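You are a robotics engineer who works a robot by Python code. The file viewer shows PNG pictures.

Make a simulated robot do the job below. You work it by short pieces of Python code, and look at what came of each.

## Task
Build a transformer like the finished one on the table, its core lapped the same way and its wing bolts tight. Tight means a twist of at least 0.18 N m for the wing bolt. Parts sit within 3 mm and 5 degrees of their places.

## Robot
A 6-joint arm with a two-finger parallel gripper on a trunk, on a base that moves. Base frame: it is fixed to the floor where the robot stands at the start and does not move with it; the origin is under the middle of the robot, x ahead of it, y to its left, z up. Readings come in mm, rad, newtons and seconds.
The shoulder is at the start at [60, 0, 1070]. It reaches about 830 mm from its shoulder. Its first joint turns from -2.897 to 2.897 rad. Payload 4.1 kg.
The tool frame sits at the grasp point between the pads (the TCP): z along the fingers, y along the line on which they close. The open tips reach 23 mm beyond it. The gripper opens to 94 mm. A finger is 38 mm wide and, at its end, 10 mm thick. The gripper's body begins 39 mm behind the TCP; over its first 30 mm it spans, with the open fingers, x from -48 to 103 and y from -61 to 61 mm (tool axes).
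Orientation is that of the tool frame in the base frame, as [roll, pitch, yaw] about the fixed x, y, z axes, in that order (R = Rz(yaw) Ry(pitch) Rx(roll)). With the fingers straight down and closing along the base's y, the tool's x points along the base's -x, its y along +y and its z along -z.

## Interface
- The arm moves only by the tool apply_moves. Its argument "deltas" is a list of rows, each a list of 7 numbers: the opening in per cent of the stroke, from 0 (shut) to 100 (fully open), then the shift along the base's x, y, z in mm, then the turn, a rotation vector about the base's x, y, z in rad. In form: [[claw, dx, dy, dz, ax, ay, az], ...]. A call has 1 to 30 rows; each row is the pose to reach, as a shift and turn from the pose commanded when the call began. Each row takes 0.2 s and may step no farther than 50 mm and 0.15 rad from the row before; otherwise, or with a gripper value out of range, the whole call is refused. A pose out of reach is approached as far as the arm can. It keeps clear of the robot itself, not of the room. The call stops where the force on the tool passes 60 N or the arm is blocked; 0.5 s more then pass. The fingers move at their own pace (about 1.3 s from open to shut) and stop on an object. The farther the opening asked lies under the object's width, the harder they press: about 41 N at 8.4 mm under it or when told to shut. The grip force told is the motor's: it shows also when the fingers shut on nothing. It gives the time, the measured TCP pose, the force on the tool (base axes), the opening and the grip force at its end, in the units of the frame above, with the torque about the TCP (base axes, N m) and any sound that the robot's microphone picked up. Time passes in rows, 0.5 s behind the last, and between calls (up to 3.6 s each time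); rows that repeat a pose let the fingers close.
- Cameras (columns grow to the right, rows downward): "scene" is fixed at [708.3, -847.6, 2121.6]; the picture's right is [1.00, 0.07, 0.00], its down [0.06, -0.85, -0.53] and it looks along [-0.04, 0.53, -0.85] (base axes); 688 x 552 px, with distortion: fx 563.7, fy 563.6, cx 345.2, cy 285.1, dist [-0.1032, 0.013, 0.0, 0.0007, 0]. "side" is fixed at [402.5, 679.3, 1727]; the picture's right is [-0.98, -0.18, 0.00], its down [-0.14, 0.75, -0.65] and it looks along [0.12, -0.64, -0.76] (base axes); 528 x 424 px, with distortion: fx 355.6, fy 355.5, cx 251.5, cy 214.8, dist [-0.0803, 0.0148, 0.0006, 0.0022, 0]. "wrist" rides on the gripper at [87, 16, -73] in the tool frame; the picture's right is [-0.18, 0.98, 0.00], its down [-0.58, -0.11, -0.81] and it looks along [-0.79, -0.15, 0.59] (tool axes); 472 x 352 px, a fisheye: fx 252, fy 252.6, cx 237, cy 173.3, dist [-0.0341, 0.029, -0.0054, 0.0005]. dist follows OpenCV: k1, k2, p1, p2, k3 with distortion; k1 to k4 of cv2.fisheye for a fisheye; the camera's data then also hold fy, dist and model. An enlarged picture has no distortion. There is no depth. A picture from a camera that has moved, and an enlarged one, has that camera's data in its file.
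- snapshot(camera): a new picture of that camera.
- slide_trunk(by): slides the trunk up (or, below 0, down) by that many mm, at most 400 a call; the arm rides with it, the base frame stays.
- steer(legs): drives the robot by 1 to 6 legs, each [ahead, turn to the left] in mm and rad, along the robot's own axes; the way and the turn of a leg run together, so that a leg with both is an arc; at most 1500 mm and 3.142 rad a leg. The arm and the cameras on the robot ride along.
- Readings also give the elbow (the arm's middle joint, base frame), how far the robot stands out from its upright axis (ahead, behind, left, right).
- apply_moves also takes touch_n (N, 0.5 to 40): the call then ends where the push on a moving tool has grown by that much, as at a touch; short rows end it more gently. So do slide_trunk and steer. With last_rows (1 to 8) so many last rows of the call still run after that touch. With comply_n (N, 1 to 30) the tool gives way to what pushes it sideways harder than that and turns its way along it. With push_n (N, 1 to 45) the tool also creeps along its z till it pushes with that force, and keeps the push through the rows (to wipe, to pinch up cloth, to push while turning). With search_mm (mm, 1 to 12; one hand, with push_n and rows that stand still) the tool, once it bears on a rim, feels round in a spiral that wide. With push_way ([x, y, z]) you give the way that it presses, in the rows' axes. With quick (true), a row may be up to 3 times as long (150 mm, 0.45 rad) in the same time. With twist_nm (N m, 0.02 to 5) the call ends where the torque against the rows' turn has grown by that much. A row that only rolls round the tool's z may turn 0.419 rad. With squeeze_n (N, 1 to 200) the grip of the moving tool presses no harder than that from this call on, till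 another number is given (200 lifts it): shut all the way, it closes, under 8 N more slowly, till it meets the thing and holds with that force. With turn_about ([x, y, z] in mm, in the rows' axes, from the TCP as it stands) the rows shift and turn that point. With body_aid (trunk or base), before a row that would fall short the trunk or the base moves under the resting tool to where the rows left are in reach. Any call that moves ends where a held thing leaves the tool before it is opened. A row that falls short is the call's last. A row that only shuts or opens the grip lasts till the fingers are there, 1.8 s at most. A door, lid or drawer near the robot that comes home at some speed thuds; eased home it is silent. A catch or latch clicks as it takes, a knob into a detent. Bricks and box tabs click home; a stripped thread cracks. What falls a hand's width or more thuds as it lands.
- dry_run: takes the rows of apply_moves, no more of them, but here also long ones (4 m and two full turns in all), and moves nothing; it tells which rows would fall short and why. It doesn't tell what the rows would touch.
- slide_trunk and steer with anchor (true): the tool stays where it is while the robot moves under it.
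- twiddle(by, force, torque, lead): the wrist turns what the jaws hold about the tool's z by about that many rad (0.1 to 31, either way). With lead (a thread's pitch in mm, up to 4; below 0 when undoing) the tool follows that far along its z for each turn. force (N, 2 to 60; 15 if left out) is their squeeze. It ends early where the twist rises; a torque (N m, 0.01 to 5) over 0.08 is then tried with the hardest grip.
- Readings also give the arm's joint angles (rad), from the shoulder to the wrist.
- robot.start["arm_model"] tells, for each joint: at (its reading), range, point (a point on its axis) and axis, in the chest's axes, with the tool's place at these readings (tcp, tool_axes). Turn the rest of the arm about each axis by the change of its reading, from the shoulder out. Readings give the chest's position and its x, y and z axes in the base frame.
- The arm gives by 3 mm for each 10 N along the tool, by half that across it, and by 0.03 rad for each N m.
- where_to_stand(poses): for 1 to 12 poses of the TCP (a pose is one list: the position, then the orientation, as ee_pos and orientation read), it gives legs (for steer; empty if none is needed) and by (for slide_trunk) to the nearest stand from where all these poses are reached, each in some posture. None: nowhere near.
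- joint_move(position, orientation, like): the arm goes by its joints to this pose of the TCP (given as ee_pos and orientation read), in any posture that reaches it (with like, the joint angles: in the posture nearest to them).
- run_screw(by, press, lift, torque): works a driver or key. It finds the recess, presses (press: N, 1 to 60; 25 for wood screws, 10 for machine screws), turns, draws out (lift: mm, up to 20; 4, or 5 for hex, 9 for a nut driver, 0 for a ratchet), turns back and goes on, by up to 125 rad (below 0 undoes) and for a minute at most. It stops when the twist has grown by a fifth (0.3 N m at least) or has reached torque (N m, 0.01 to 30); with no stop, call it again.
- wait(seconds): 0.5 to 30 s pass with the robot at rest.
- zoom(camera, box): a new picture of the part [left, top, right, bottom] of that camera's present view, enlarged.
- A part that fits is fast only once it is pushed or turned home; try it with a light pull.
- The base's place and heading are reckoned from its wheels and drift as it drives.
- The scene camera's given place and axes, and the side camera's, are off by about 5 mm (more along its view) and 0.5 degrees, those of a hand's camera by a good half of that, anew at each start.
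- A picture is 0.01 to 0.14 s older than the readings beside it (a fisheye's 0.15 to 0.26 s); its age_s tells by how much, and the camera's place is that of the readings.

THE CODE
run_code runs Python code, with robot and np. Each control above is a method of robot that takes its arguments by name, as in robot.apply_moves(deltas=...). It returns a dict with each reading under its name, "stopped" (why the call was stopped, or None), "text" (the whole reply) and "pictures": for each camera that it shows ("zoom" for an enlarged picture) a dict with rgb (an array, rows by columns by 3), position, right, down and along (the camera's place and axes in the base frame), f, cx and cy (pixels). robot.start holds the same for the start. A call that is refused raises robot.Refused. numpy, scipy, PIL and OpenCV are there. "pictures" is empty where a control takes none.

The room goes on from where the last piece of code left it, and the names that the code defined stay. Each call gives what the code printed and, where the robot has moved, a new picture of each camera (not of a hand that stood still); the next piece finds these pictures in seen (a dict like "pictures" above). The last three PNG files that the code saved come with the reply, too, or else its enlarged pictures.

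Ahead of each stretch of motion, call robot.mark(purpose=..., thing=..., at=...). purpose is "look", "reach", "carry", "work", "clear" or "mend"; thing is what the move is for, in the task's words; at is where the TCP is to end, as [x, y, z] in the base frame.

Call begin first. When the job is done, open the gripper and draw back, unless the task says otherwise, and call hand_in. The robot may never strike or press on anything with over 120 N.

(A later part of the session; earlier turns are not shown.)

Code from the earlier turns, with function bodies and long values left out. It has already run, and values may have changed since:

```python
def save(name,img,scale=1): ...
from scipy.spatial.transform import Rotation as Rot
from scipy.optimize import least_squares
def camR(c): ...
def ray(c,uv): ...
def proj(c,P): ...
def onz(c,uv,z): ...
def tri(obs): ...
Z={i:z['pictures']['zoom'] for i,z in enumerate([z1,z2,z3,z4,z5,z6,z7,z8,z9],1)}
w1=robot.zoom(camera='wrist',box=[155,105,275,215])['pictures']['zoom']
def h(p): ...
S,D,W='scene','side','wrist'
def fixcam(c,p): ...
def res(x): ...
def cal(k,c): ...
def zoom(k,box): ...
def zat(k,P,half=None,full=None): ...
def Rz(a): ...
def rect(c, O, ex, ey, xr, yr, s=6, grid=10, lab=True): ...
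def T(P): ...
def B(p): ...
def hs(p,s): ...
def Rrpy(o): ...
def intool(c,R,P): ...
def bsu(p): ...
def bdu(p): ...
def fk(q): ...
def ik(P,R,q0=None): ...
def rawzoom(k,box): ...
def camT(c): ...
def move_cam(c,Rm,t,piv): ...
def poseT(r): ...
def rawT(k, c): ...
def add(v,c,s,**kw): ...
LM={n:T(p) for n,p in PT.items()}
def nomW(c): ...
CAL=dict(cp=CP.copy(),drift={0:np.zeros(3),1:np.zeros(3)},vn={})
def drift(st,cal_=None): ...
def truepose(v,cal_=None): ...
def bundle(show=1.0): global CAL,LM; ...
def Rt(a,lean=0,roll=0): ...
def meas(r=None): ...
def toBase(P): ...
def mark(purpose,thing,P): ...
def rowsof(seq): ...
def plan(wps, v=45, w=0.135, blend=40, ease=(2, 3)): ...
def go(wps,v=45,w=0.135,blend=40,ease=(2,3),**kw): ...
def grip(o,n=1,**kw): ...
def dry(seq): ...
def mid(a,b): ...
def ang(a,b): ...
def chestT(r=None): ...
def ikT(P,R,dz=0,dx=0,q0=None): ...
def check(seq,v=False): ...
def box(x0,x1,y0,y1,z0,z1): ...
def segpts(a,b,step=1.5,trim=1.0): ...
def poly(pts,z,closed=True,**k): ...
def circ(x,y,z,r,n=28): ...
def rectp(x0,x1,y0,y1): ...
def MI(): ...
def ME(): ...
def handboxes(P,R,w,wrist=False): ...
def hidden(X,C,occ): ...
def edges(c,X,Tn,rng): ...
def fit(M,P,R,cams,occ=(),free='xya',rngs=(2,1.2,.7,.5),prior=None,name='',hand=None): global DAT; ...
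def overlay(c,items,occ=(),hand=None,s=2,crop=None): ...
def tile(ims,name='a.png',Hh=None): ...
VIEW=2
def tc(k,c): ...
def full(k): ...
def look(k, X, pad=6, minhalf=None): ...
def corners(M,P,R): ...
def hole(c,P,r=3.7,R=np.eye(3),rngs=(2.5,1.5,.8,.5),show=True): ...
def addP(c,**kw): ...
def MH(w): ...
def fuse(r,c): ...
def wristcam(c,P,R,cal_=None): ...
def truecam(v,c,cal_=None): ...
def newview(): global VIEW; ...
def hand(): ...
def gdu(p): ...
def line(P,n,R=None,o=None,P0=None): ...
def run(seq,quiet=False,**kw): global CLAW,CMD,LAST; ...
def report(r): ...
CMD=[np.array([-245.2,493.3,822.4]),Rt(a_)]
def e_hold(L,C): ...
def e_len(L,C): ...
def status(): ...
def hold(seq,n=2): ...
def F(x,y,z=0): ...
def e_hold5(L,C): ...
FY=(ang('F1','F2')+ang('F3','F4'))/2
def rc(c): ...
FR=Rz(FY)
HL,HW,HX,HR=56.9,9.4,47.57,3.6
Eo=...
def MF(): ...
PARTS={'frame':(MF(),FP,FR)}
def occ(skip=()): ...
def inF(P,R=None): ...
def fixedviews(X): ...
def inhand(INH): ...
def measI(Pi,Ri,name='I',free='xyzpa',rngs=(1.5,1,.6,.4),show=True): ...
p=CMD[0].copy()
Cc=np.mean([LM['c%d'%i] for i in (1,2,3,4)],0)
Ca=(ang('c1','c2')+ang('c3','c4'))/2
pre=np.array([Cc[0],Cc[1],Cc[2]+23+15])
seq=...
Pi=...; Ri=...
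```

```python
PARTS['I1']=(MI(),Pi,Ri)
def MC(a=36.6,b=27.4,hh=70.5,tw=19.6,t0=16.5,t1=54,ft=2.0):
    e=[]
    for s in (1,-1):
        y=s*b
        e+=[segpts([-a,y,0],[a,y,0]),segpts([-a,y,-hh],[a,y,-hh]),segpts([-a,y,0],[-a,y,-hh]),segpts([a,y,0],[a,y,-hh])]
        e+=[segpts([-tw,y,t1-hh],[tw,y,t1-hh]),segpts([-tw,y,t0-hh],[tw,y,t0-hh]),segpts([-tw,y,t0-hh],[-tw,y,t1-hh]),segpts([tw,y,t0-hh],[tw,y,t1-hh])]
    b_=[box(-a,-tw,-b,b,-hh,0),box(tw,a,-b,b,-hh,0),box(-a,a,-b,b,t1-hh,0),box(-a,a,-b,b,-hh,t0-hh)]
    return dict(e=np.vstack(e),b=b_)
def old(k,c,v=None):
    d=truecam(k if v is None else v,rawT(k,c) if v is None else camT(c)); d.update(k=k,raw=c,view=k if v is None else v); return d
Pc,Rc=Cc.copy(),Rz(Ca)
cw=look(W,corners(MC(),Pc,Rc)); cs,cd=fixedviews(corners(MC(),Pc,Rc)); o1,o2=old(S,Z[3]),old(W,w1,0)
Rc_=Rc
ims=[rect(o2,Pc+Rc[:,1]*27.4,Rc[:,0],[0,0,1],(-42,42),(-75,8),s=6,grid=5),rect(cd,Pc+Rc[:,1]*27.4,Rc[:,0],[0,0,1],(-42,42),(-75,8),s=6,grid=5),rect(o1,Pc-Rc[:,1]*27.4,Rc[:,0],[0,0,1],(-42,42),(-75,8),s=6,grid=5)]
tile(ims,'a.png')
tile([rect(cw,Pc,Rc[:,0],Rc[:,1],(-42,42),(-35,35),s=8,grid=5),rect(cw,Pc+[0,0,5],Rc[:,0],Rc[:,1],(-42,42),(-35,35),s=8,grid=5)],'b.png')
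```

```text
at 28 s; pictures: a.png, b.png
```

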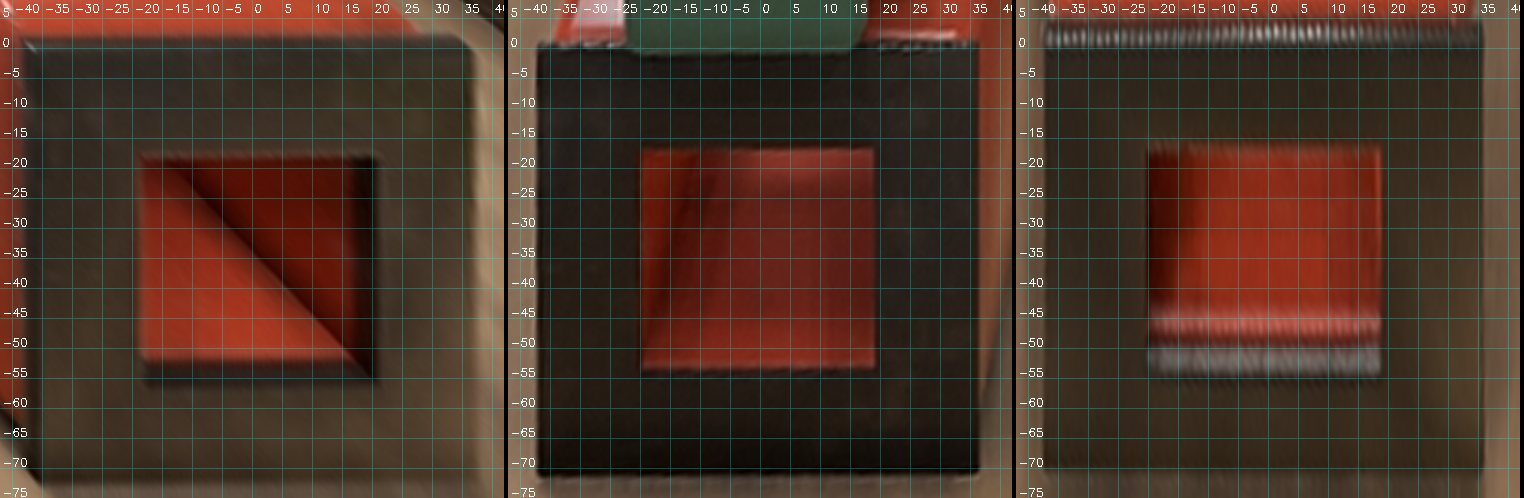

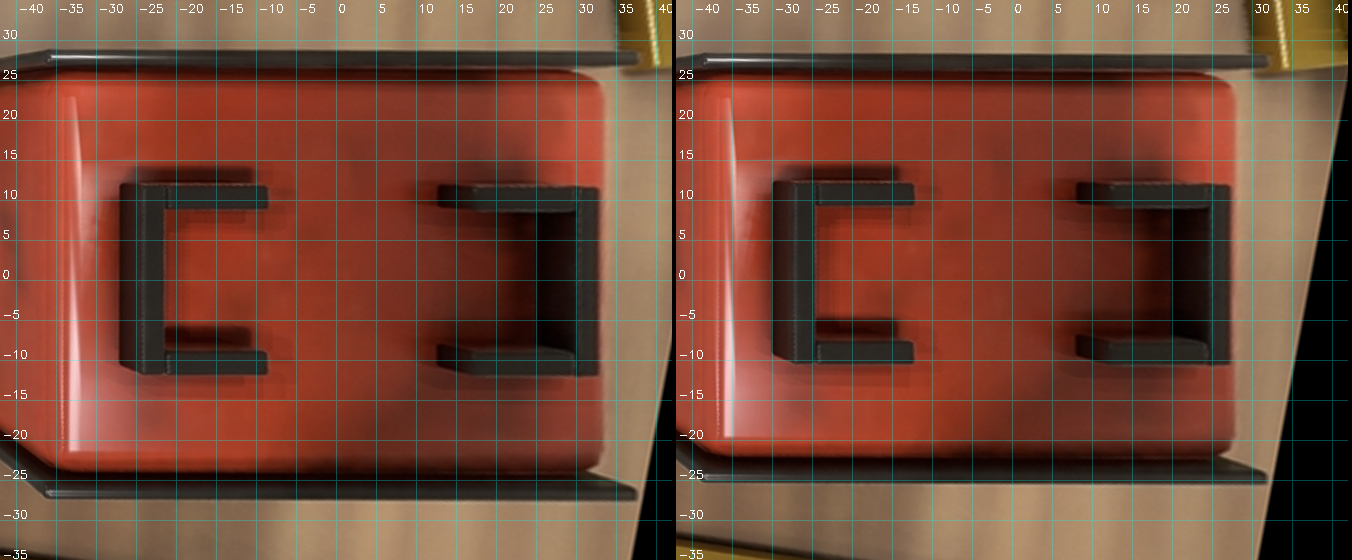

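```python
MCo=MC(36.85,27.85,71.8,19.7,16.8,55)
Pc,Rc=fit(MCo,[Cc[0],Cc[1],871.9],Rz(Ca),[o1,o2,cd],occ(),free='xyza',rngs=(2,1.2,.7,.5),name='coil')
Ph,Rh=truepose(VIEW)
Pw,Rw=fit(MCo,Pc,Rc,[cw],occ(),free='xya',rngs=(2,1.2,.7,.5),hand=hand(),name='coil wrist'); print(Ph,CMD[0])
ya=np.degrees(np.arctan2(Rw[1,0],Rw[0,0]))
d=Pw-Ph
g=CMD[0]+[d[0],d[1],d[2]+0.5]
print(g)
mark('reach','coil',g)
r=run(plan([(g,Rt(180+ya),66)],v=20,ease=(1,2)),quiet=True)
r=grip(47)
tg=F(0,0,0)+[0,0,71.8+14]
seq=hold(plan([(CMD[0]+[0,0,45],None,None),([-240,135,990],None,None),([-40,25,990],Rt(180+FY),None),(tg+[0,0,40],None,None),(tg,None,None)],blend=[20,50,45,20]))
if check(seq):
    mark('carry','coil',F(0,0,54.5)); r=run(seq); newview()
    Ph,Rh=truepose(VIEW); Pc=Ph+[0,0,-0.5]; Rc=FR
    cw=look(W,corners(MCo,Pc,Rc)); cs,cd=fixedviews(np.vstack([corners(MCo,Pc,Rc),corners(*PARTS['frame'])]))
    Pc,Rc=fit(MCo,Pc,Rc,[cs,cd],occ(),free='xyzrpa',rngs=(3,2,1.2,.7,.5),hand=hand(),name='coil'); print(inF(Pc,Rc),inF(Pc+Rc@[0,0,-71.8]))
    tile([overlay(c,[(MCo,Pc,Rc),PARTS['frame']],occ(),hand(),s=1.7,crop=20) for c in (cs,cd)]+[overlay(cw,[(MCo,Pc,Rc),PARTS['frame']],occ(),hand(),s=1.3)])
```

```text
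coil P [-273.04  156.77  871.29] rpy [0.   0.   3.77] n [344, 330, 331] med 0.72
coil wrist P [-271.88  157.19  871.29] rpy [0.   0.   3.98] n [186] med 0.37
[-271.33  156.31  907.28] [-272.47  156.36  908.57]
[-273.02  157.24  873.08]
t 30.1 P [-270.69  156.72  872.1 ] err [ 2.33 -0.52 -0.98] mrad [-0. -7.  2.] F [-0.27  0.49  1.1 ] M [-0.01  0.05 -0.06] w 56.1 35.2 q [ 0.9   0.53  2.39  0.02  0.22 -0.98] trunk 1119.9
   >> mean force: [-0.45, -0.01, 0.14]
rows 15 wrist dist 302..605 ik err 0.0 margins [1.96 0.95 0.16 2.86 0.93 2.04] max dq [0.04 0.15 0.22 0.02 0.15 0.05] end [ 0.71  1.11  0.    1.    0.    1.04 -0.69]
t 33.2 P [  3.35  -2.13 909.9 ] err [ 1.77 -2.67  0.95] mrad [-4. -2.  1.] F [ 0.04 -0.22 -8.3 ] M [ 0.02 -0.02 -0.01] w 56.1 35.5 q [ 0.71  1.11  0.99 -0.    1.04 -0.68] trunk 1119.9
   >> mean force: [-0.34, -0.46, -9.2]
coil P [  1.76  -1.26 909.42] rpy [-1.03 -0.14 -1.06] n [153, 274] med 0.64
(array([ 0.21, -1.8 , 86.27]), array([-1.03, -0.14, -0.23])) [ 0.37 -3.08 14.48]
at 33 s; pictures: scene, wrist, side, a.png
```

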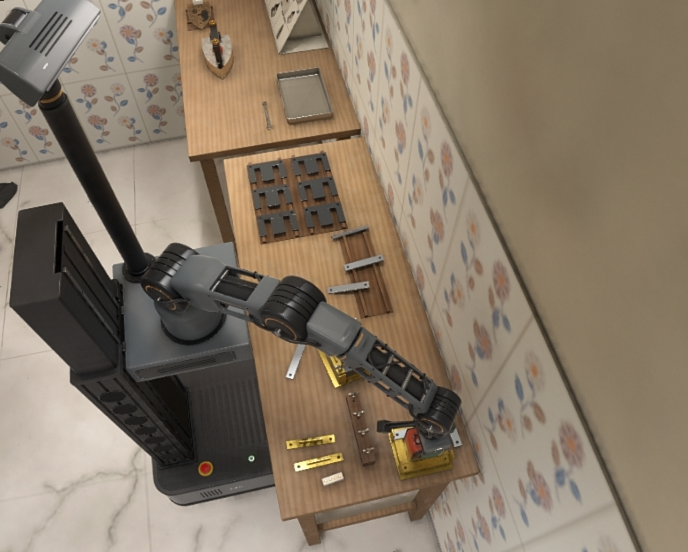

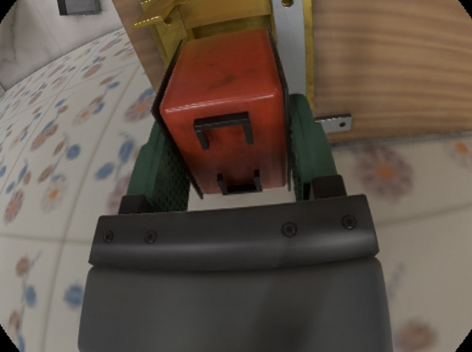

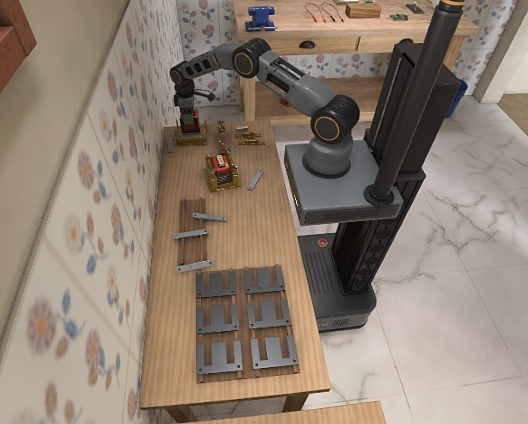

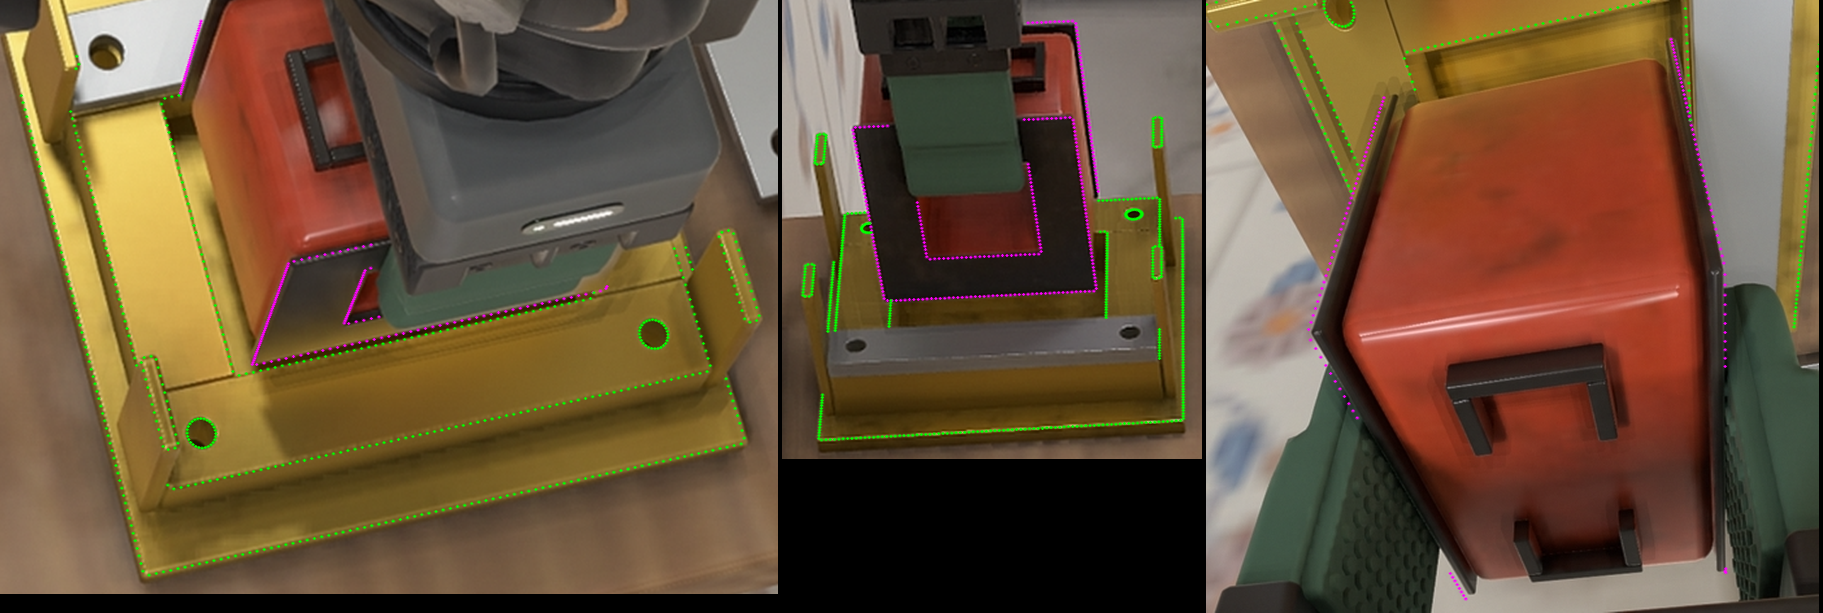

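```python
PARTS['Ib']=(MI(),mid('IbA','IbB'),Rz(ang('IbA','IbB')))
def locate(cams,names,held=(),rngs=(2.5,1.5,.8,.5,.4),sg=(1.2,.004)):
    # corrects this view's hand pose so that the known parts fit the wrist pictures
    e=np.vstack([np.c_[PARTS[n][0]['e'][:,:3]@PARTS[n][2].T+PARTS[n][1],PARTS[n][0]['e'][:,3:]@PARTS[n][2].T] for n in names])
    x=CAL['vn'].get(VIEW,np.zeros(6)).copy()
    for rng in rngs:
        CAL['vn'][VIEW]=x; Ph,Rh,w=hand(); dat=[]
        oc=occ()+handboxes(Ph,Rh,w,True)+[(Ph+Rh@p,Rh@r,M['b']) for M,p,r in held]
        for c in cams:
            c.update({k:v for k,v in wristcam({},Ph,Rh).items()})
            vis=np.where(~hidden(e[:,:3],c['position'],oc))[0]; q,n,sc,ok,b=edges(c,e[vis,:3],e[vis,3:],rng); dat.append((c,e[vis[ok],:3],q[ok],n[ok],sc[ok]))
        def f(y):
            C=dict(CAL,vn={VIEW:y}); P,R=truepose(VIEW,C)
            return np.concatenate([((proj(wristcam(c,P,R),X)-q)*n).sum(1)/np.maximum(sc*.15,.5) for c,X,q,n,sc in dat if len(X)]+[y/np.repeat(sg,3)*3])
        s=least_squares(f,x,loss='cauchy',f_scale=max(1,rng*1.5),x_scale=[1,1,1,.01,.01,.01]); x=s.x
    CAL['vn'][VIEW]=x; Ph,Rh,w=hand()
    for c in cams: c.update(wristcam({},Ph,Rh))
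    print('hand',Ph,'inF',inF(Ph),'corr',x[:3],np.round(x[3:]*1000,1),'vs cmd',Ph-CMD[0],np.round(Rot.from_matrix(Rh@CMD[1].T).as_rotvec()*1000,1),'n',[len(d[1]) for d in dat],'med',np.round(np.median(np.abs(s.fun)),2))
    return Ph,Rh
Ph,Rh=truepose(VIEW); held=[(MCo,(Pc-Ph)@Rh,Rh.T@Rc)]
wA=tc(W,rawzoom(W,[105,0,225,85])); wB=tc(W,rawzoom(W,[215,0,335,110])); wC=tc(W,rawzoom(W,[295,90,370,150]))
Ph,Rh=locate([wA,wB,wC],['frame','I1','Ib'],held)
cw=rc(cw)
# the cheeks' rims as the wrist sees them
def MCw(a=36.85,b=28.0,hh=71.8,ft=1.9):
    e=[]
    for y in (b,b-ft,-b,-b+ft): e+=[segpts([-a,y,0],[a,y,0]),segpts([-a,y,0],[-a,y,-hh])]
    return dict(e=np.vstack(e),b=[box(-a,a,b-ft,b,-hh,0),box(-a,a,-b,-b+ft,-hh,0),box(-35.5,35.5,-b,b,-hh+1.3,-1.3)])
Pc2=Ph+[-0.7,0,-.5]; Rc2=Rh@Rt(180).T
Pc2,Rc2=fit(MCw(),Pc2,Rc2,[cw],occ(),free='xyzrpa',rngs=(1,.7,.5,.4),hand=None,name='coil',prior=np.array([2,2,2,.5,.5,.5])/3); print(inF(Pc2,Rc2),inF(Pc2+Rc2@[0,0,-71.8]),(Pc2-Ph)@Rh)
its=[(MCw(),Pc2,Rc2),PARTS['frame'],PARTS['I1']]
tile([overlay(c,its,occ(),None,s=1.35) for c in (wA,cw,wB)])
```

```text
hand [  3.23  -2.97 908.76] inF [ 1.7  -3.48 85.61] corr [ 0.15 -1.45 -0.85] [11.8  7.  -2.5] vs cmd [ 1.65 -3.51 -0.19] [ 7.2  5.6 -1.6] n [193, 219, 110] med 0.46
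coil P [  3.09  -2.9  908.53] rpy [ 0.59  0.52 -0.93] n [341] med 0.69
(array([ 1.56, -3.41, 85.37]), array([ 0.59,  0.52, -0.1 ])) [ 0.91 -2.68 13.58] [0.14 0.07 0.23]
at 33 s; pictures: a.png
```

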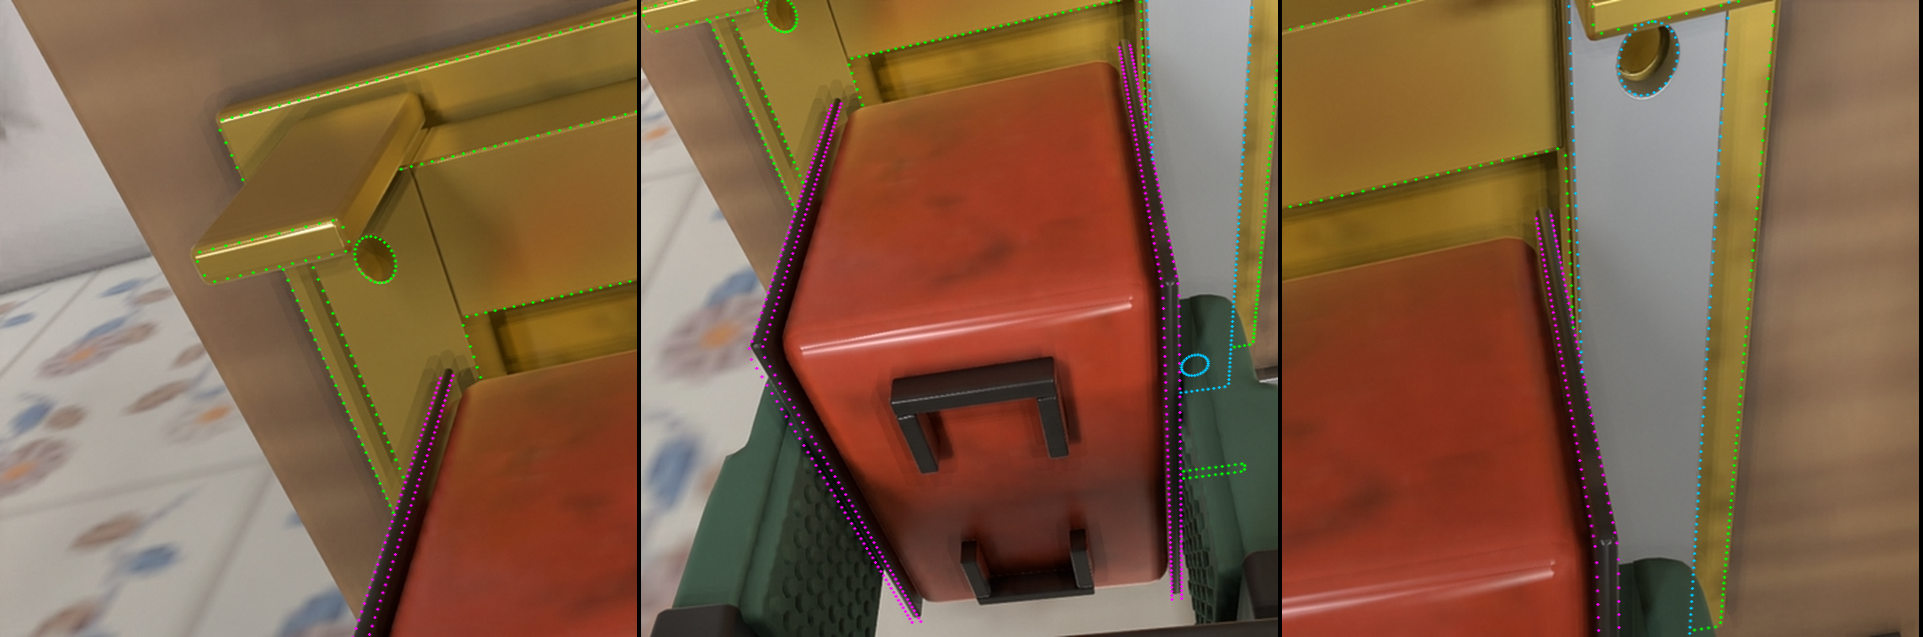

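```python
p=CMD[0].copy(); d=np.array([-0.7,2.3,0])
seq=line(p+d+[0,0,-2],2)+line(p+d+[0,0,-11.5],4,P0=p+d+[0,0,-2])
r=run(hold(seq),touch_n=4); newview()
Pc=Pc+(CMD[0]-p)
cs,cd=fixedviews(np.vstack([corners(MCo,Pc,Rc),corners(*PARTS['frame'])]))
Pc,Rc=fit(MCo,Pc,Rc,[cs,cd],occ(),free='xyzrpa',rngs=(2,1.2,.7,.5),hand=hand(),name='coil'); print(inF(Pc,Rc),inF(Pc+Rc@[0,0,-71.8]))
wA=tc(W,rawzoom(W,[150,0,225,75])); wB=tc(W,rawzoom(W,[230,0,310,80]))
zb=inF(Pc+Rc@[0,0,-71.8])[2]
Ph,Rh=locate([wA,wB],['frame','I1'],[(MCo,*[(Pc-truepose(VIEW)[0])@Rh,Rh.T@Rc])],sg=(1.2,.001))
tile([rect(c,F(0,0,zb),FR[:,0],FR[:,1],(-45,-15),yr,s=20,grid=2) for c,yr in ((wA,(-40,-15)),(wB,(15,40)))]+[rect(cs,F(0,0,zb),FR[:,0],FR[:,1],(-45,45),(-40,-15),s=8,grid=2)])
```

```text
t 35.4 P [  2.85   0.5  897.1 ] err [ 1.98 -2.34 -0.35] mrad [-4.  0.  1.] F [-0.43 -0.4  -8.9 ] M [ 0.02 -0.03 -0.01] w 56.1 35.5 q [ 0.71  1.13  1.   -0.    1.01 -0.68] trunk 1119.9
   >> mean force: [0.16, -0.19, -9.06]
coil P [  1.25   1.29 898.07] rpy [-1.12 -0.24 -0.94] n [161, 224] med 0.48
(array([-0.33,  0.74, 74.91]), array([-1.12, -0.24, -0.11])) [-0.04 -0.66  3.13]
hand [  2.17   0.36 897.18] inF [ 0.6  -0.17 74.03] corr [-0.93 -0.56 -0.14] [-0.  -3.2 -2. ] vs cmd [ 1.3  -2.48 -0.27] [-4.1 -3.3 -0.8] n [138, 173] med 0.58
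at 35 s; pictures: scene, wrist, side, a.png
```

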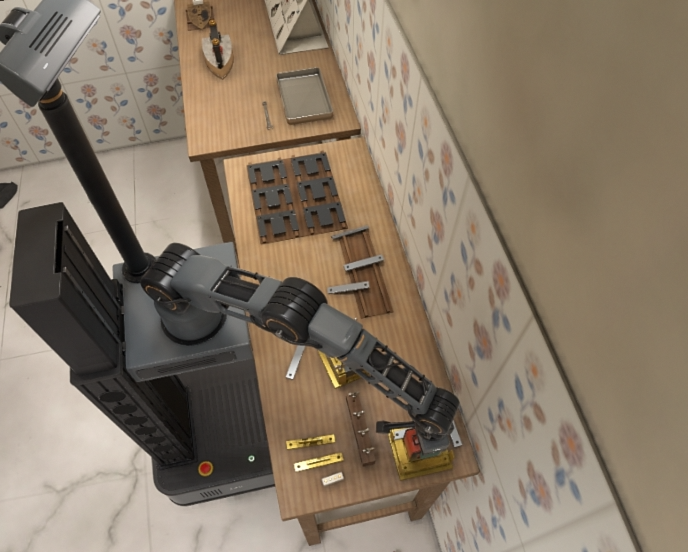

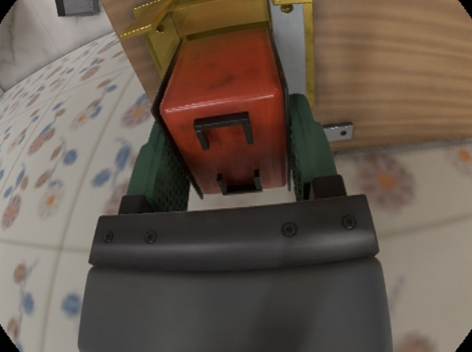

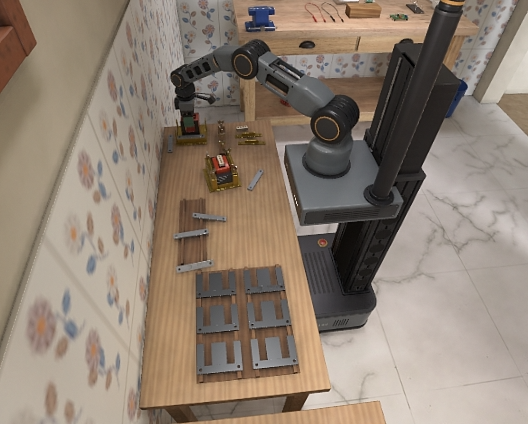

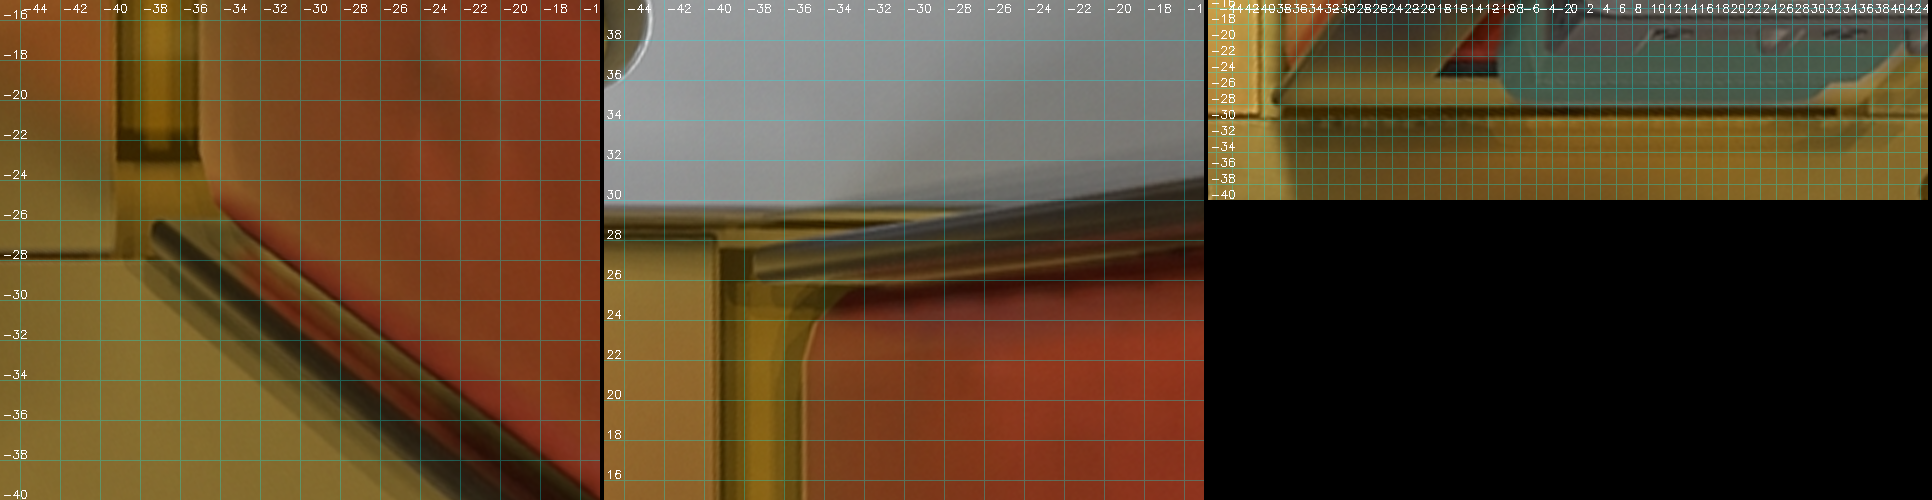

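```python
p=CMD[0].copy(); d=np.array([0.1,0.2,0])
seq=line(p+d+[0,0,-4.5],4)+line(p+d+[0,0,-18],4,P0=p+d+[0,0,-4.5])+line(p+d+[0,0,-24],8,P0=p+d+[0,0,-18])
r=run(seq,touch_n=4); newview()
Pc=Pc+(CMD[0]-p)
cs,cd=fixedviews(np.vstack([corners(MCo,Pc,Rc),corners(*PARTS['frame'])]))
Pc,Rc=fit(MCo,Pc,Rc,[cs,cd],occ(),free='xyzrpa',rngs=(2,1.2,.7,.5),hand=hand(),name='coil'); print(inF(Pc,Rc),inF(Pc+Rc@[0,0,-71.8]))
```

```text
t 38.3 P [  2.85   1.23 879.  ] err [ 1.88 -1.81  0.67] mrad [-3.  0.  1.] F [-1.09 -0.52 -7.7 ] M [ 0.02 -0.01  0.  ] w 56.1 36.6 q [ 0.71  1.16  0.99 -0.    0.99 -0.68] trunk 1119.8
   >> stopped in row 12: the force on the tool changed by as much as was asked; the commanded pose now lies on the row's line, as far along as the tool got
STOPPED, cmd [  0.98   3.04 878.33]
coil P [  1.21   1.46 878.47] rpy [-0.66  0.17 -0.76] n [100, 166] med 0.39
(array([-0.38,  0.91, 55.32]), array([-0.66,  0.17,  0.07])) [ -0.6    0.09 -16.48]
at 38 s; pictures: scene, wrist, side, 138_zoom.png, 139_zoom.png
```

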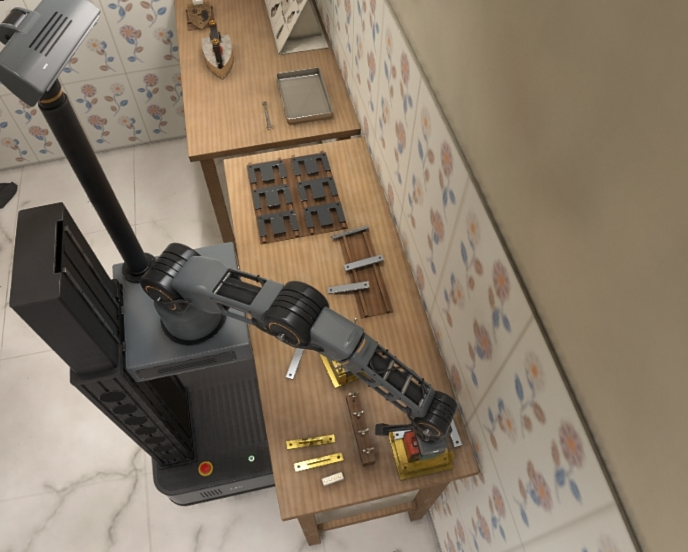

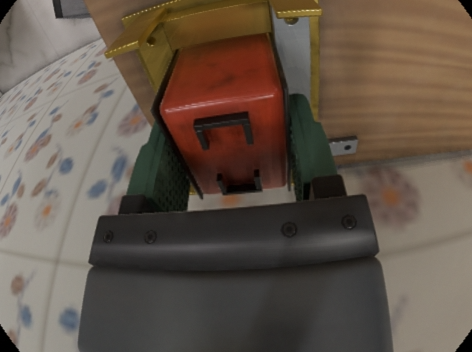

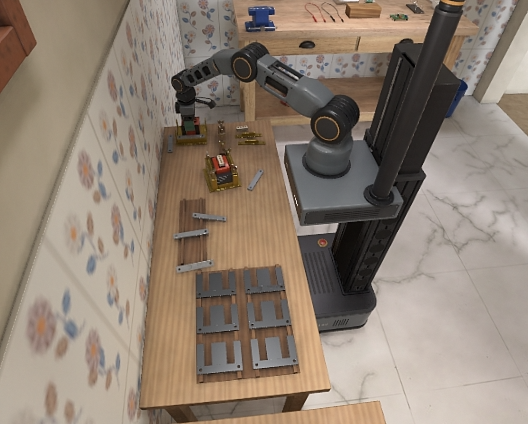

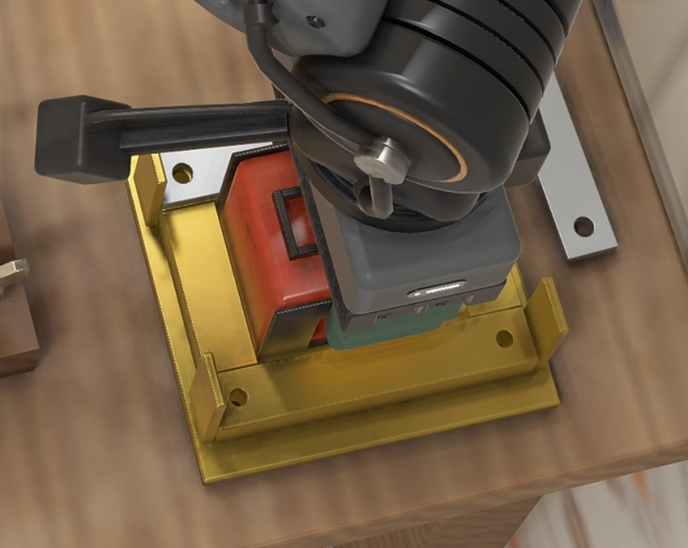

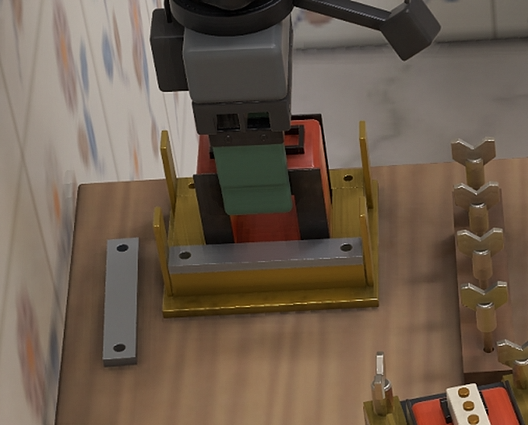

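```python
run(line(CMD[0]+[0.4,-0.2,-1.2],1),quiet=True)
mark('clear','coil',CMD[0]+[0,0,60])
grip(66)
def Epose(i): return mid(f'E{i}a',f'E{i}b'),Rz(ang(f'E{i}a',f'E{i}b'))
def yaw(R): return np.degrees(np.arctan2(R[1,0],R[0,0]))
LEAN=27
def Egrip(PE,RE,cx=32.3,depth=6.0,up=0,a=180,lean=LEAN):
    R=Rt(yaw(RE)+a,lean); sx=-19 if lean>0 else 19
    return PE+RE@[cx,0,0]+[0,0,-depth+up]-R@[sx,0,23],R
PE,RE=Epose(5); print(PE,yaw(RE))
gP,gR=Egrip(PE,RE); pre=gP+[0,0,16]
CMD[0]=CMD[0]+[1,-1.5,0]   # the hand stands about this far off its commanded place
seq=hold(plan([(CMD[0]+[0,0,45],None,66),([-25,110,985],None,50),([-150,620,965],gR,32),(pre+[0,0,35],None,None),(pre,None,None)],blend=[15,70,80,25]))
if check(seq):
    mark('reach','E sheet',gP); r=run(seq); newview()
    cw=look(W,corners(ME(),PE,RE)); cs,cd=fixedviews(np.vstack([corners(MCo,Pc,Rc),corners(*PARTS['frame'])]))
    Pc,Rc=fit(MCo,F(0,0,54.3),FR,[cs,cd],occ(),free='xyza',rngs=(2,1.2,.7,.5),hand=hand(),name='coil'); print(inF(Pc,Rc)); PARTS['coil']=(MCo,Pc,Rc)
    Pw,Rw=fit(ME(),PE,RE,[cw],free='xyza',rngs=(3,2,1.2,.7,.5),hand=hand(),name='E wrist'); print(hand()[0],CMD[0])
    tile([overlay(c,[(MCo,Pc,Rc)],occ(),hand(),s=2,crop=40) for c in (cs,cd)]+[overlay(cw,[(ME(),Pw,Rw)],hand=hand(),s=1.5)])
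```

```text
t 40.1 P [  3.07   1.27 878.8 ] err [ 1.7  -1.57  1.67] mrad [-3.  0.  1.] F [-0.36  0.21 -0.5 ] M [-0.01 -0.01 -0.01] w 65.9 0.0 q [ 0.71  1.17  0.98 -0.    0.99 -0.68] trunk 1119.9
   >> mean force: [-0.27, 0.23, -1.61]
[-216.78  756.39  818.83] 0.055224682282484616
rows 25 wrist dist 412..606 ik err 0.0 margins [2.06 0.91 0.57 2.46 0.91 2.32] max dq [0.1  0.15 0.2  0.05 0.06 0.09] end [-0.8   0.97  0.    1.53  0.4   1.01  0.53]
t 45.2 P [-192.26  757.33  856.  ] err [-1.29  0.92 -1.95] mrad [-4. -3.  5.] F [ 0.29 -0.81 -0.1 ] M [-0.01 -0.01  0.  ] w 32.4 0.0 q [-0.81  0.97  1.53  0.39  1.01  0.54] trunk 1119.3
   >> mean force: [0.0, -0.15, -0.39]
coil P [  1.14   1.09 877.45] rpy [ 0.    0.   -0.57] n [313, 267] med 0.82
(array([-0.44,  0.55, 54.29]), array([0.  , 0.  , 0.26]))
E wrist P [-215.37  755.99  817.66] rpy [ 0.  0. -0.] n [353] med 0.89
[-192.29  757.78  857.15] [-190.97  756.42  857.95]
at 45 s; pictures: scene, wrist, side, a.png
```

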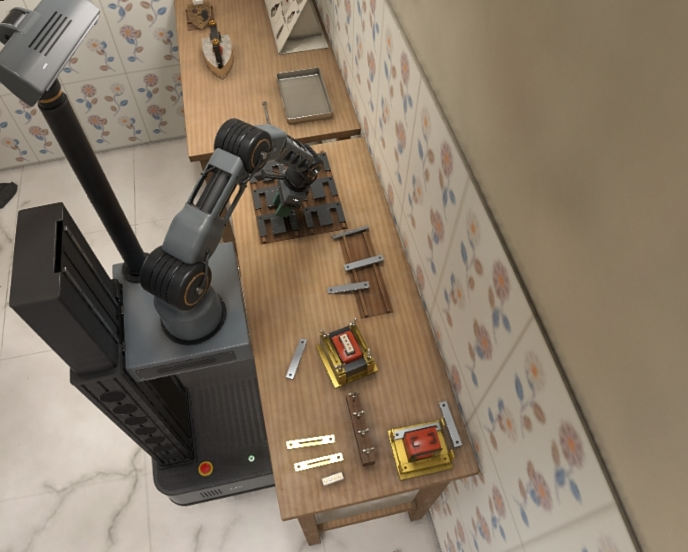

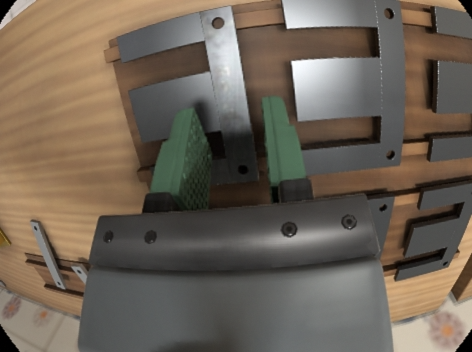

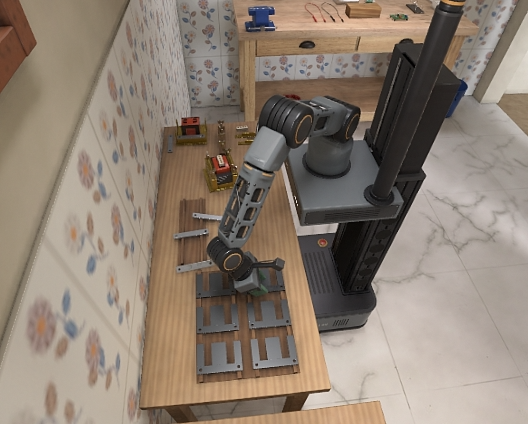

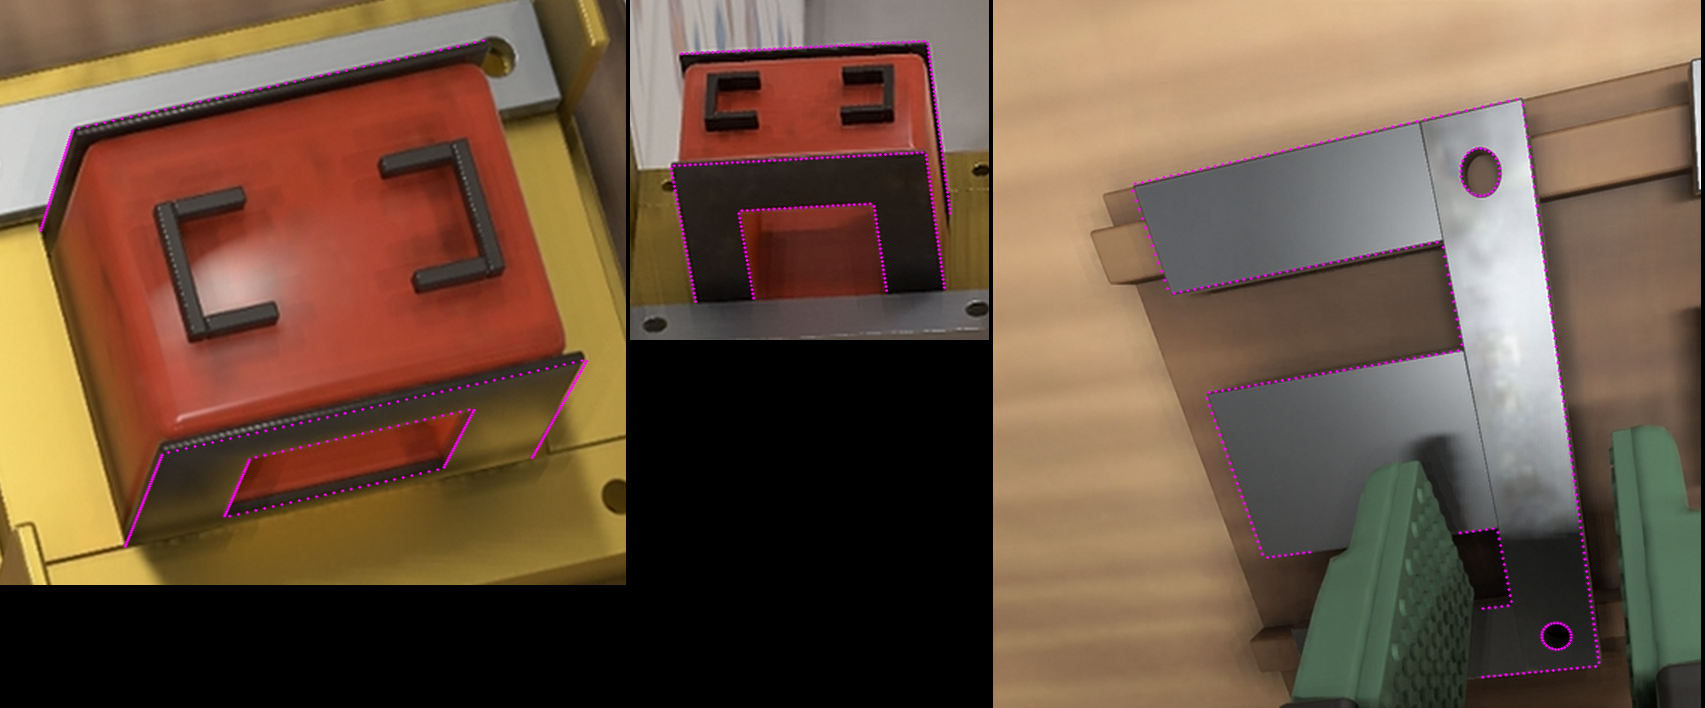

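```python
def wholes(names,shift,r=3.55):
    out={}
    for n in names:
        c=look(W,[LM[n]+shift],pad=10); out[n]=(c,hole(c,LM[n]+shift,r=r,rngs=(2,1.5,.8,.5)))
    return out
hh=wholes(['E5a','E5b','E3a','E3b'],Pw-PE)
for n,(c,P) in hh.items(): addP(c,**{n:P})
VE5=VIEW
def f(x): return np.concatenate([(proj(c,Rz(x[3])@(LM[n]-PE)+PE+x[:3])[0]-proj(c,P)[0])/c['f']*150 for n,(c,P) in hh.items()])
s=least_squares(f,np.zeros(4)); print(s.x,s.fun)
Pq,Rq=PE+s.x[:3],Rz(s.x[3])@RE
def dims(c,M,P,R,segs):
    for a,b in segs:
        e=segpts([*a,0],[*b,0],step=1); X=e[:,:3]@R.T+P; v=~hidden(X,c['position'],handboxes(*hand(),True))
        if v.sum()<3: continue
        q,n,sc,ok,g=edges(c,X[v],e[v,3:]@R.T,.7); Q=(onz(c,q,P[2])-P)@R; k=0 if a[0]==b[0] else 1
        print(a,b,'->',np.round(np.median(Q[ok,k]),2),np.round(np.std(Q[ok,k]),2))
dims(cw,ME(),Pq,Rq,[(Eo[i],Eo[(i+1)%12]) for i in range(12)])
tile([overlay(cw,[(ME(),Pq,Rq)],hand=hand(),s=1)[::2,::2]])
```

```text
hole [-262.79  756.15  817.68] r 3.8 res 0.01
hole [-167.64  756.29  817.64] r 3.58 res 0.059
hole [-263.15  861.28  817.62] r 3.64 res 0.033
hole [-167.75  861.68  817.59] r 3.59 res 0.019
[ 1.63 -0.22 -1.19  0.05] [-0.04  0.11 -0.02  0.06  0.19  0.01 -0.19 -0.2 ]
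(-56.9, 9.4) (56.9, 9.4) -> 9.18 0.36
(56.9, 9.4) (56.9, -66.8) -> 56.82 0.09
(38.15, -66.8) (38.15, -9.4) -> 37.9 0.1
(38.15, -9.4) (18.85, -9.4) -> -9.64 0.05
(18.85, -9.4) (18.85, -66.8) -> 18.62 0.12
(18.85, -66.8) (-18.85, -66.8) -> -66.65 0.05
(-18.85, -66.8) (-18.85, -9.4) -> -18.92 0.06
(-18.85, -9.4) (-38.15, -9.4) -> -9.24 0.01
(-38.15, -9.4) (-38.15, -66.8) -> -38.58 0.38
(-38.15, -66.8) (-56.9, -66.8) -> -66.66 0.16
(-56.9, -66.8) (-56.9, 9.4) -> -57.16 0.2
at 45 s; pictures: a.png
```

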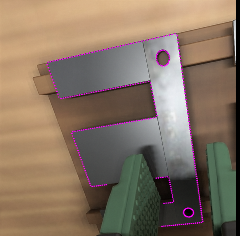

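```python
HL=57.0
Eo=[(-HL,HW),(HL,HW),(HL,-66.7),(38.15,-66.7),(38.15,-HW),(18.8,-HW),(18.8,-66.7),(-18.8,-66.7),(-18.8,-HW),(-38.15,-HW),(-38.15,-66.7),(-HL,-66.7)]
def rel_target(Pd,Rd,Ph=None,Rh=None,rot=True):
    if Ph is None: Ph,Rh=truepose(VIEW)
    return CMD[0]+(Pd-Ph),(Rd@Rh.T@CMD[1] if rot else CMD[1])
def cornerE(PE,RE,sx=-19):
    Ph,Rh=truepose(VIEW); return (Ph+Rh@[sx,0,23]-PE)@RE,Rot.from_matrix(RE.T@Rh).as_euler('xyz',degrees=True)
print(cornerE(Pq,Rq))
gP,gR=rel_target(*Egrip(Pq,Rq),rot=False); print(gP-CMD[0])
p=CMD[0].copy(); m=gP+[0,0,8]
r=run(hold(line(m,2,o=28)+line(gP,4,P0=m,o=28)),touch_n=3); newview()
cw=look(W,corners(ME(),Pq,Rq))
Pw,Rw=fit(ME(),Pq,Rq,[cw],free='xyza',rngs=(2,1.2,.7,.5),hand=hand(),name='E wrist'); print(cornerE(Pw,Rw))
Ph,Rh=truepose(VIEW); cn=Ph+Rh@[-19,0,23]
cz=look(W,[cn],pad=10); cs,cd=fixedviews([cn])
tile([overlay(cz,[(ME(),Pw,Rw)],hand=hand(),s=1.3),overlay(cs,[],s=2)[250:850,400:1000],overlay(cd,[],s=2)[120:720,230:830]])
```

```text
(array([29.44,  1.46, 10.41]), array([-179.73,  -26.82, -179.98]))
[  2.96  -1.56 -16.39]
t 47.0 P [-189.32  755.98  840.6 ] err [-1.31  1.11 -0.97] mrad [-4. -3.  5.] F [ 0.95 -0.69  0.  ] M [-0.01 -0.03 -0.03] w 27.8 0.0 q [-0.8   1.01  1.51  0.39  0.99  0.53] trunk 1119.3
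   >> mean force: [-0.43, 0.29, 0.1]
E wrist P [-215.75  756.07  817.43] rpy [0.   0.   0.11] n [354] med 0.55
(array([33.35, -0.02, -5.15]), array([-179.7 ,  -26.84, -179.98]))
at 47 s; pictures: scene, wrist, side, a.png
```

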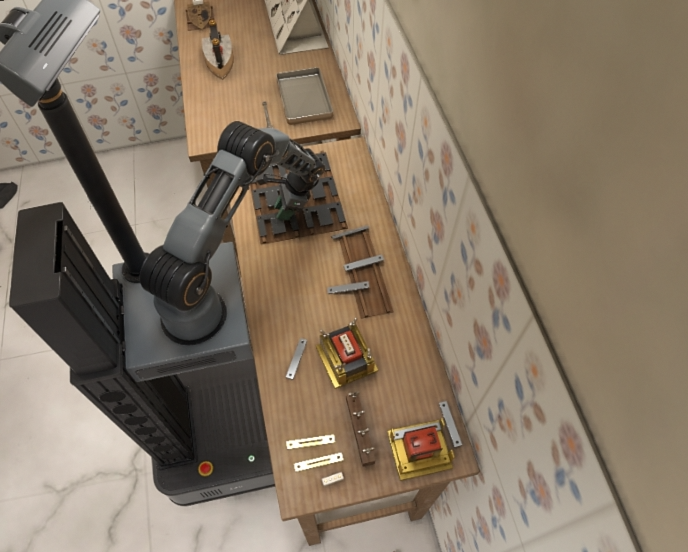

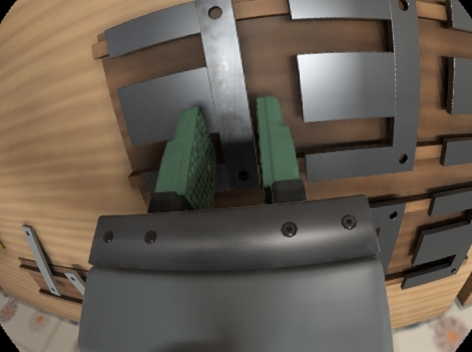

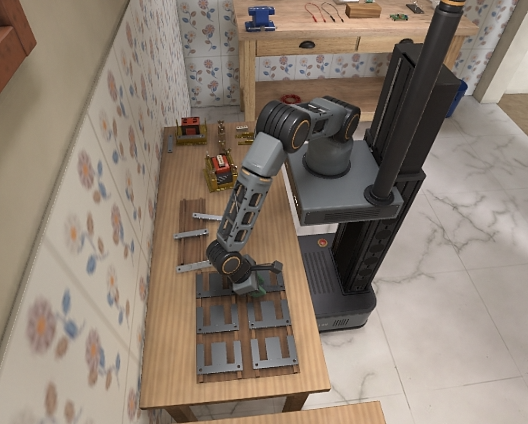

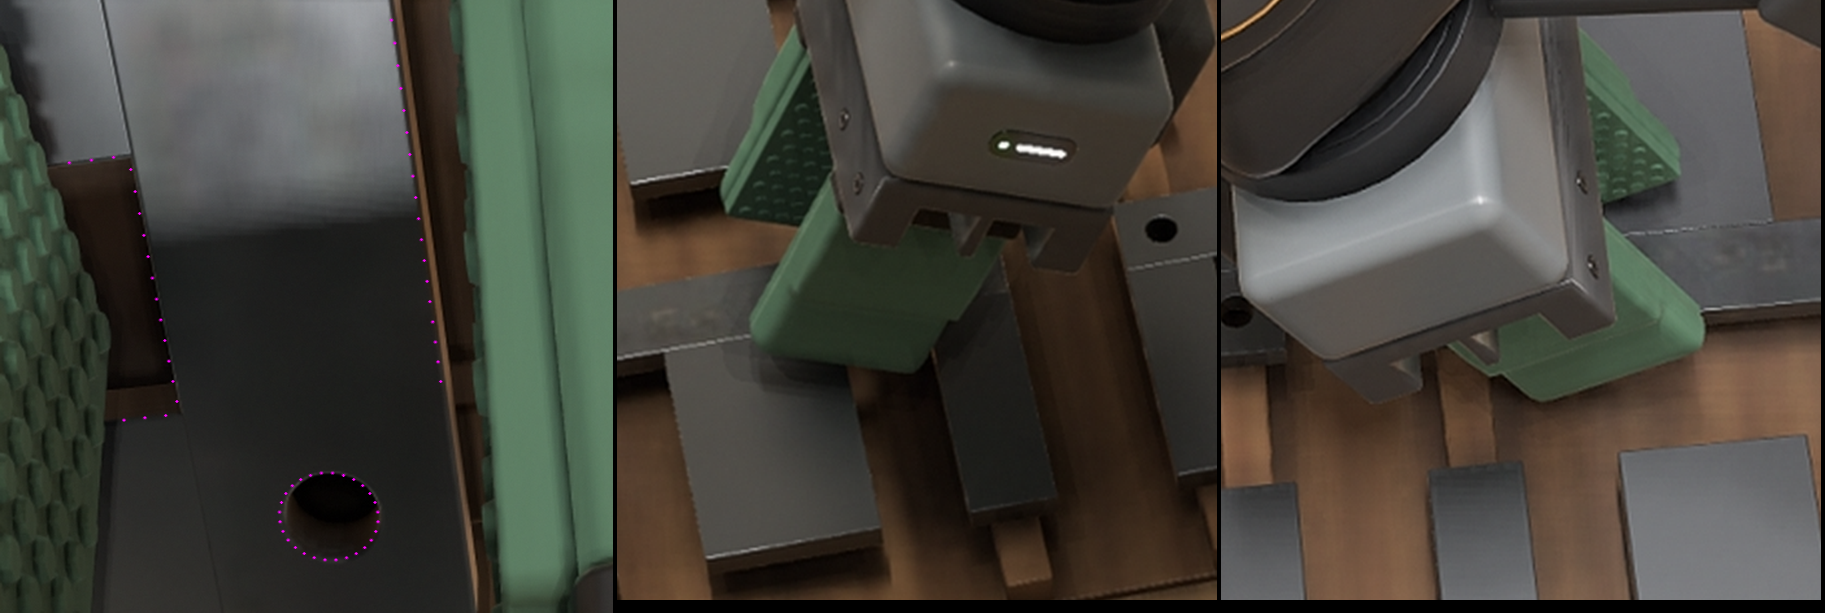

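```python
run(line(CMD[0]+[-0.5,0,-1.1],1),quiet=True)
r=grip(0)
mark('carry','E sheet',F(-25,-55,28))
r=run(hold(plan([(CMD[0]+[0,0,25],None,None)],v=12,ease=(2,1)),3)); newview()
def measEw(PE,RE,name='E wrist',rngs=(3,2,1.2,.7,.5)):
    global cw
    cw=look(W,corners(ME(),PE,RE)); return fit(ME(),PE,RE,[cw],free='xyzrpa',rngs=rngs,hand=hand(),name=name)
Pw,Rw=measEw(Pw+[0,0,25],Rw); print(cornerE(Pw,Rw))
cs,cd=fixedviews(corners(ME(),Pw,Rw))
Pf_,Rf_=fit(ME(),Pw,Rw,[cs,cd],free='xyzrpa',rngs=(2,1.2,.7,.5),hand=hand(),name='E fixed')
tile([overlay(cw,[(ME(),Pw,Rw)],hand=hand(),s=1.3)]+[overlay(c,[(ME(),Pf_,Rf_)],hand=hand(),s=2,crop=40) for c in (cs,cd)])
```

```text
t 48.3 P [-189.41  754.55  841.2 ] err [-0.91 -0.31  0.73] mrad [-4. -3.  5.] F [ 0.45 -0.23  0.6 ] M [ 0.05 -0.04 -0.02] w 18.8 41.3 q [-0.8   1.02  1.51  0.39  0.99  0.52] trunk 1119.3
   >> mean force: [0.32, 0.01, 0.37]
t 49.8 P [-190.02  755.34  865.2 ] err [-1.51  0.48 -0.27] mrad [-4. -5.  3.] F [-0.73  0.73 -3.3 ] M [ 0.09 -0.04  0.01] w 18.7 41.5 q [-0.8   0.95  1.54  0.39  1.02  0.54] trunk 1119.3
   >> mean force: [-0.27, 0.1, -3.1]
E wrist P [-216.06  755.07  842.6 ] rpy [ 0.55 -0.03 -0.  ] n [306] med 0.31
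(array([33.19, -0.05, -6.5 ]), array([-179.18,  -26.7 ,  179.85]))
E fixed P [-217.07  756.41  843.36] rpy [ 0.66 -0.43  0.13] n [349, 148] med 0.67
at 50 s; pictures: scene, wrist, side, a.png
```

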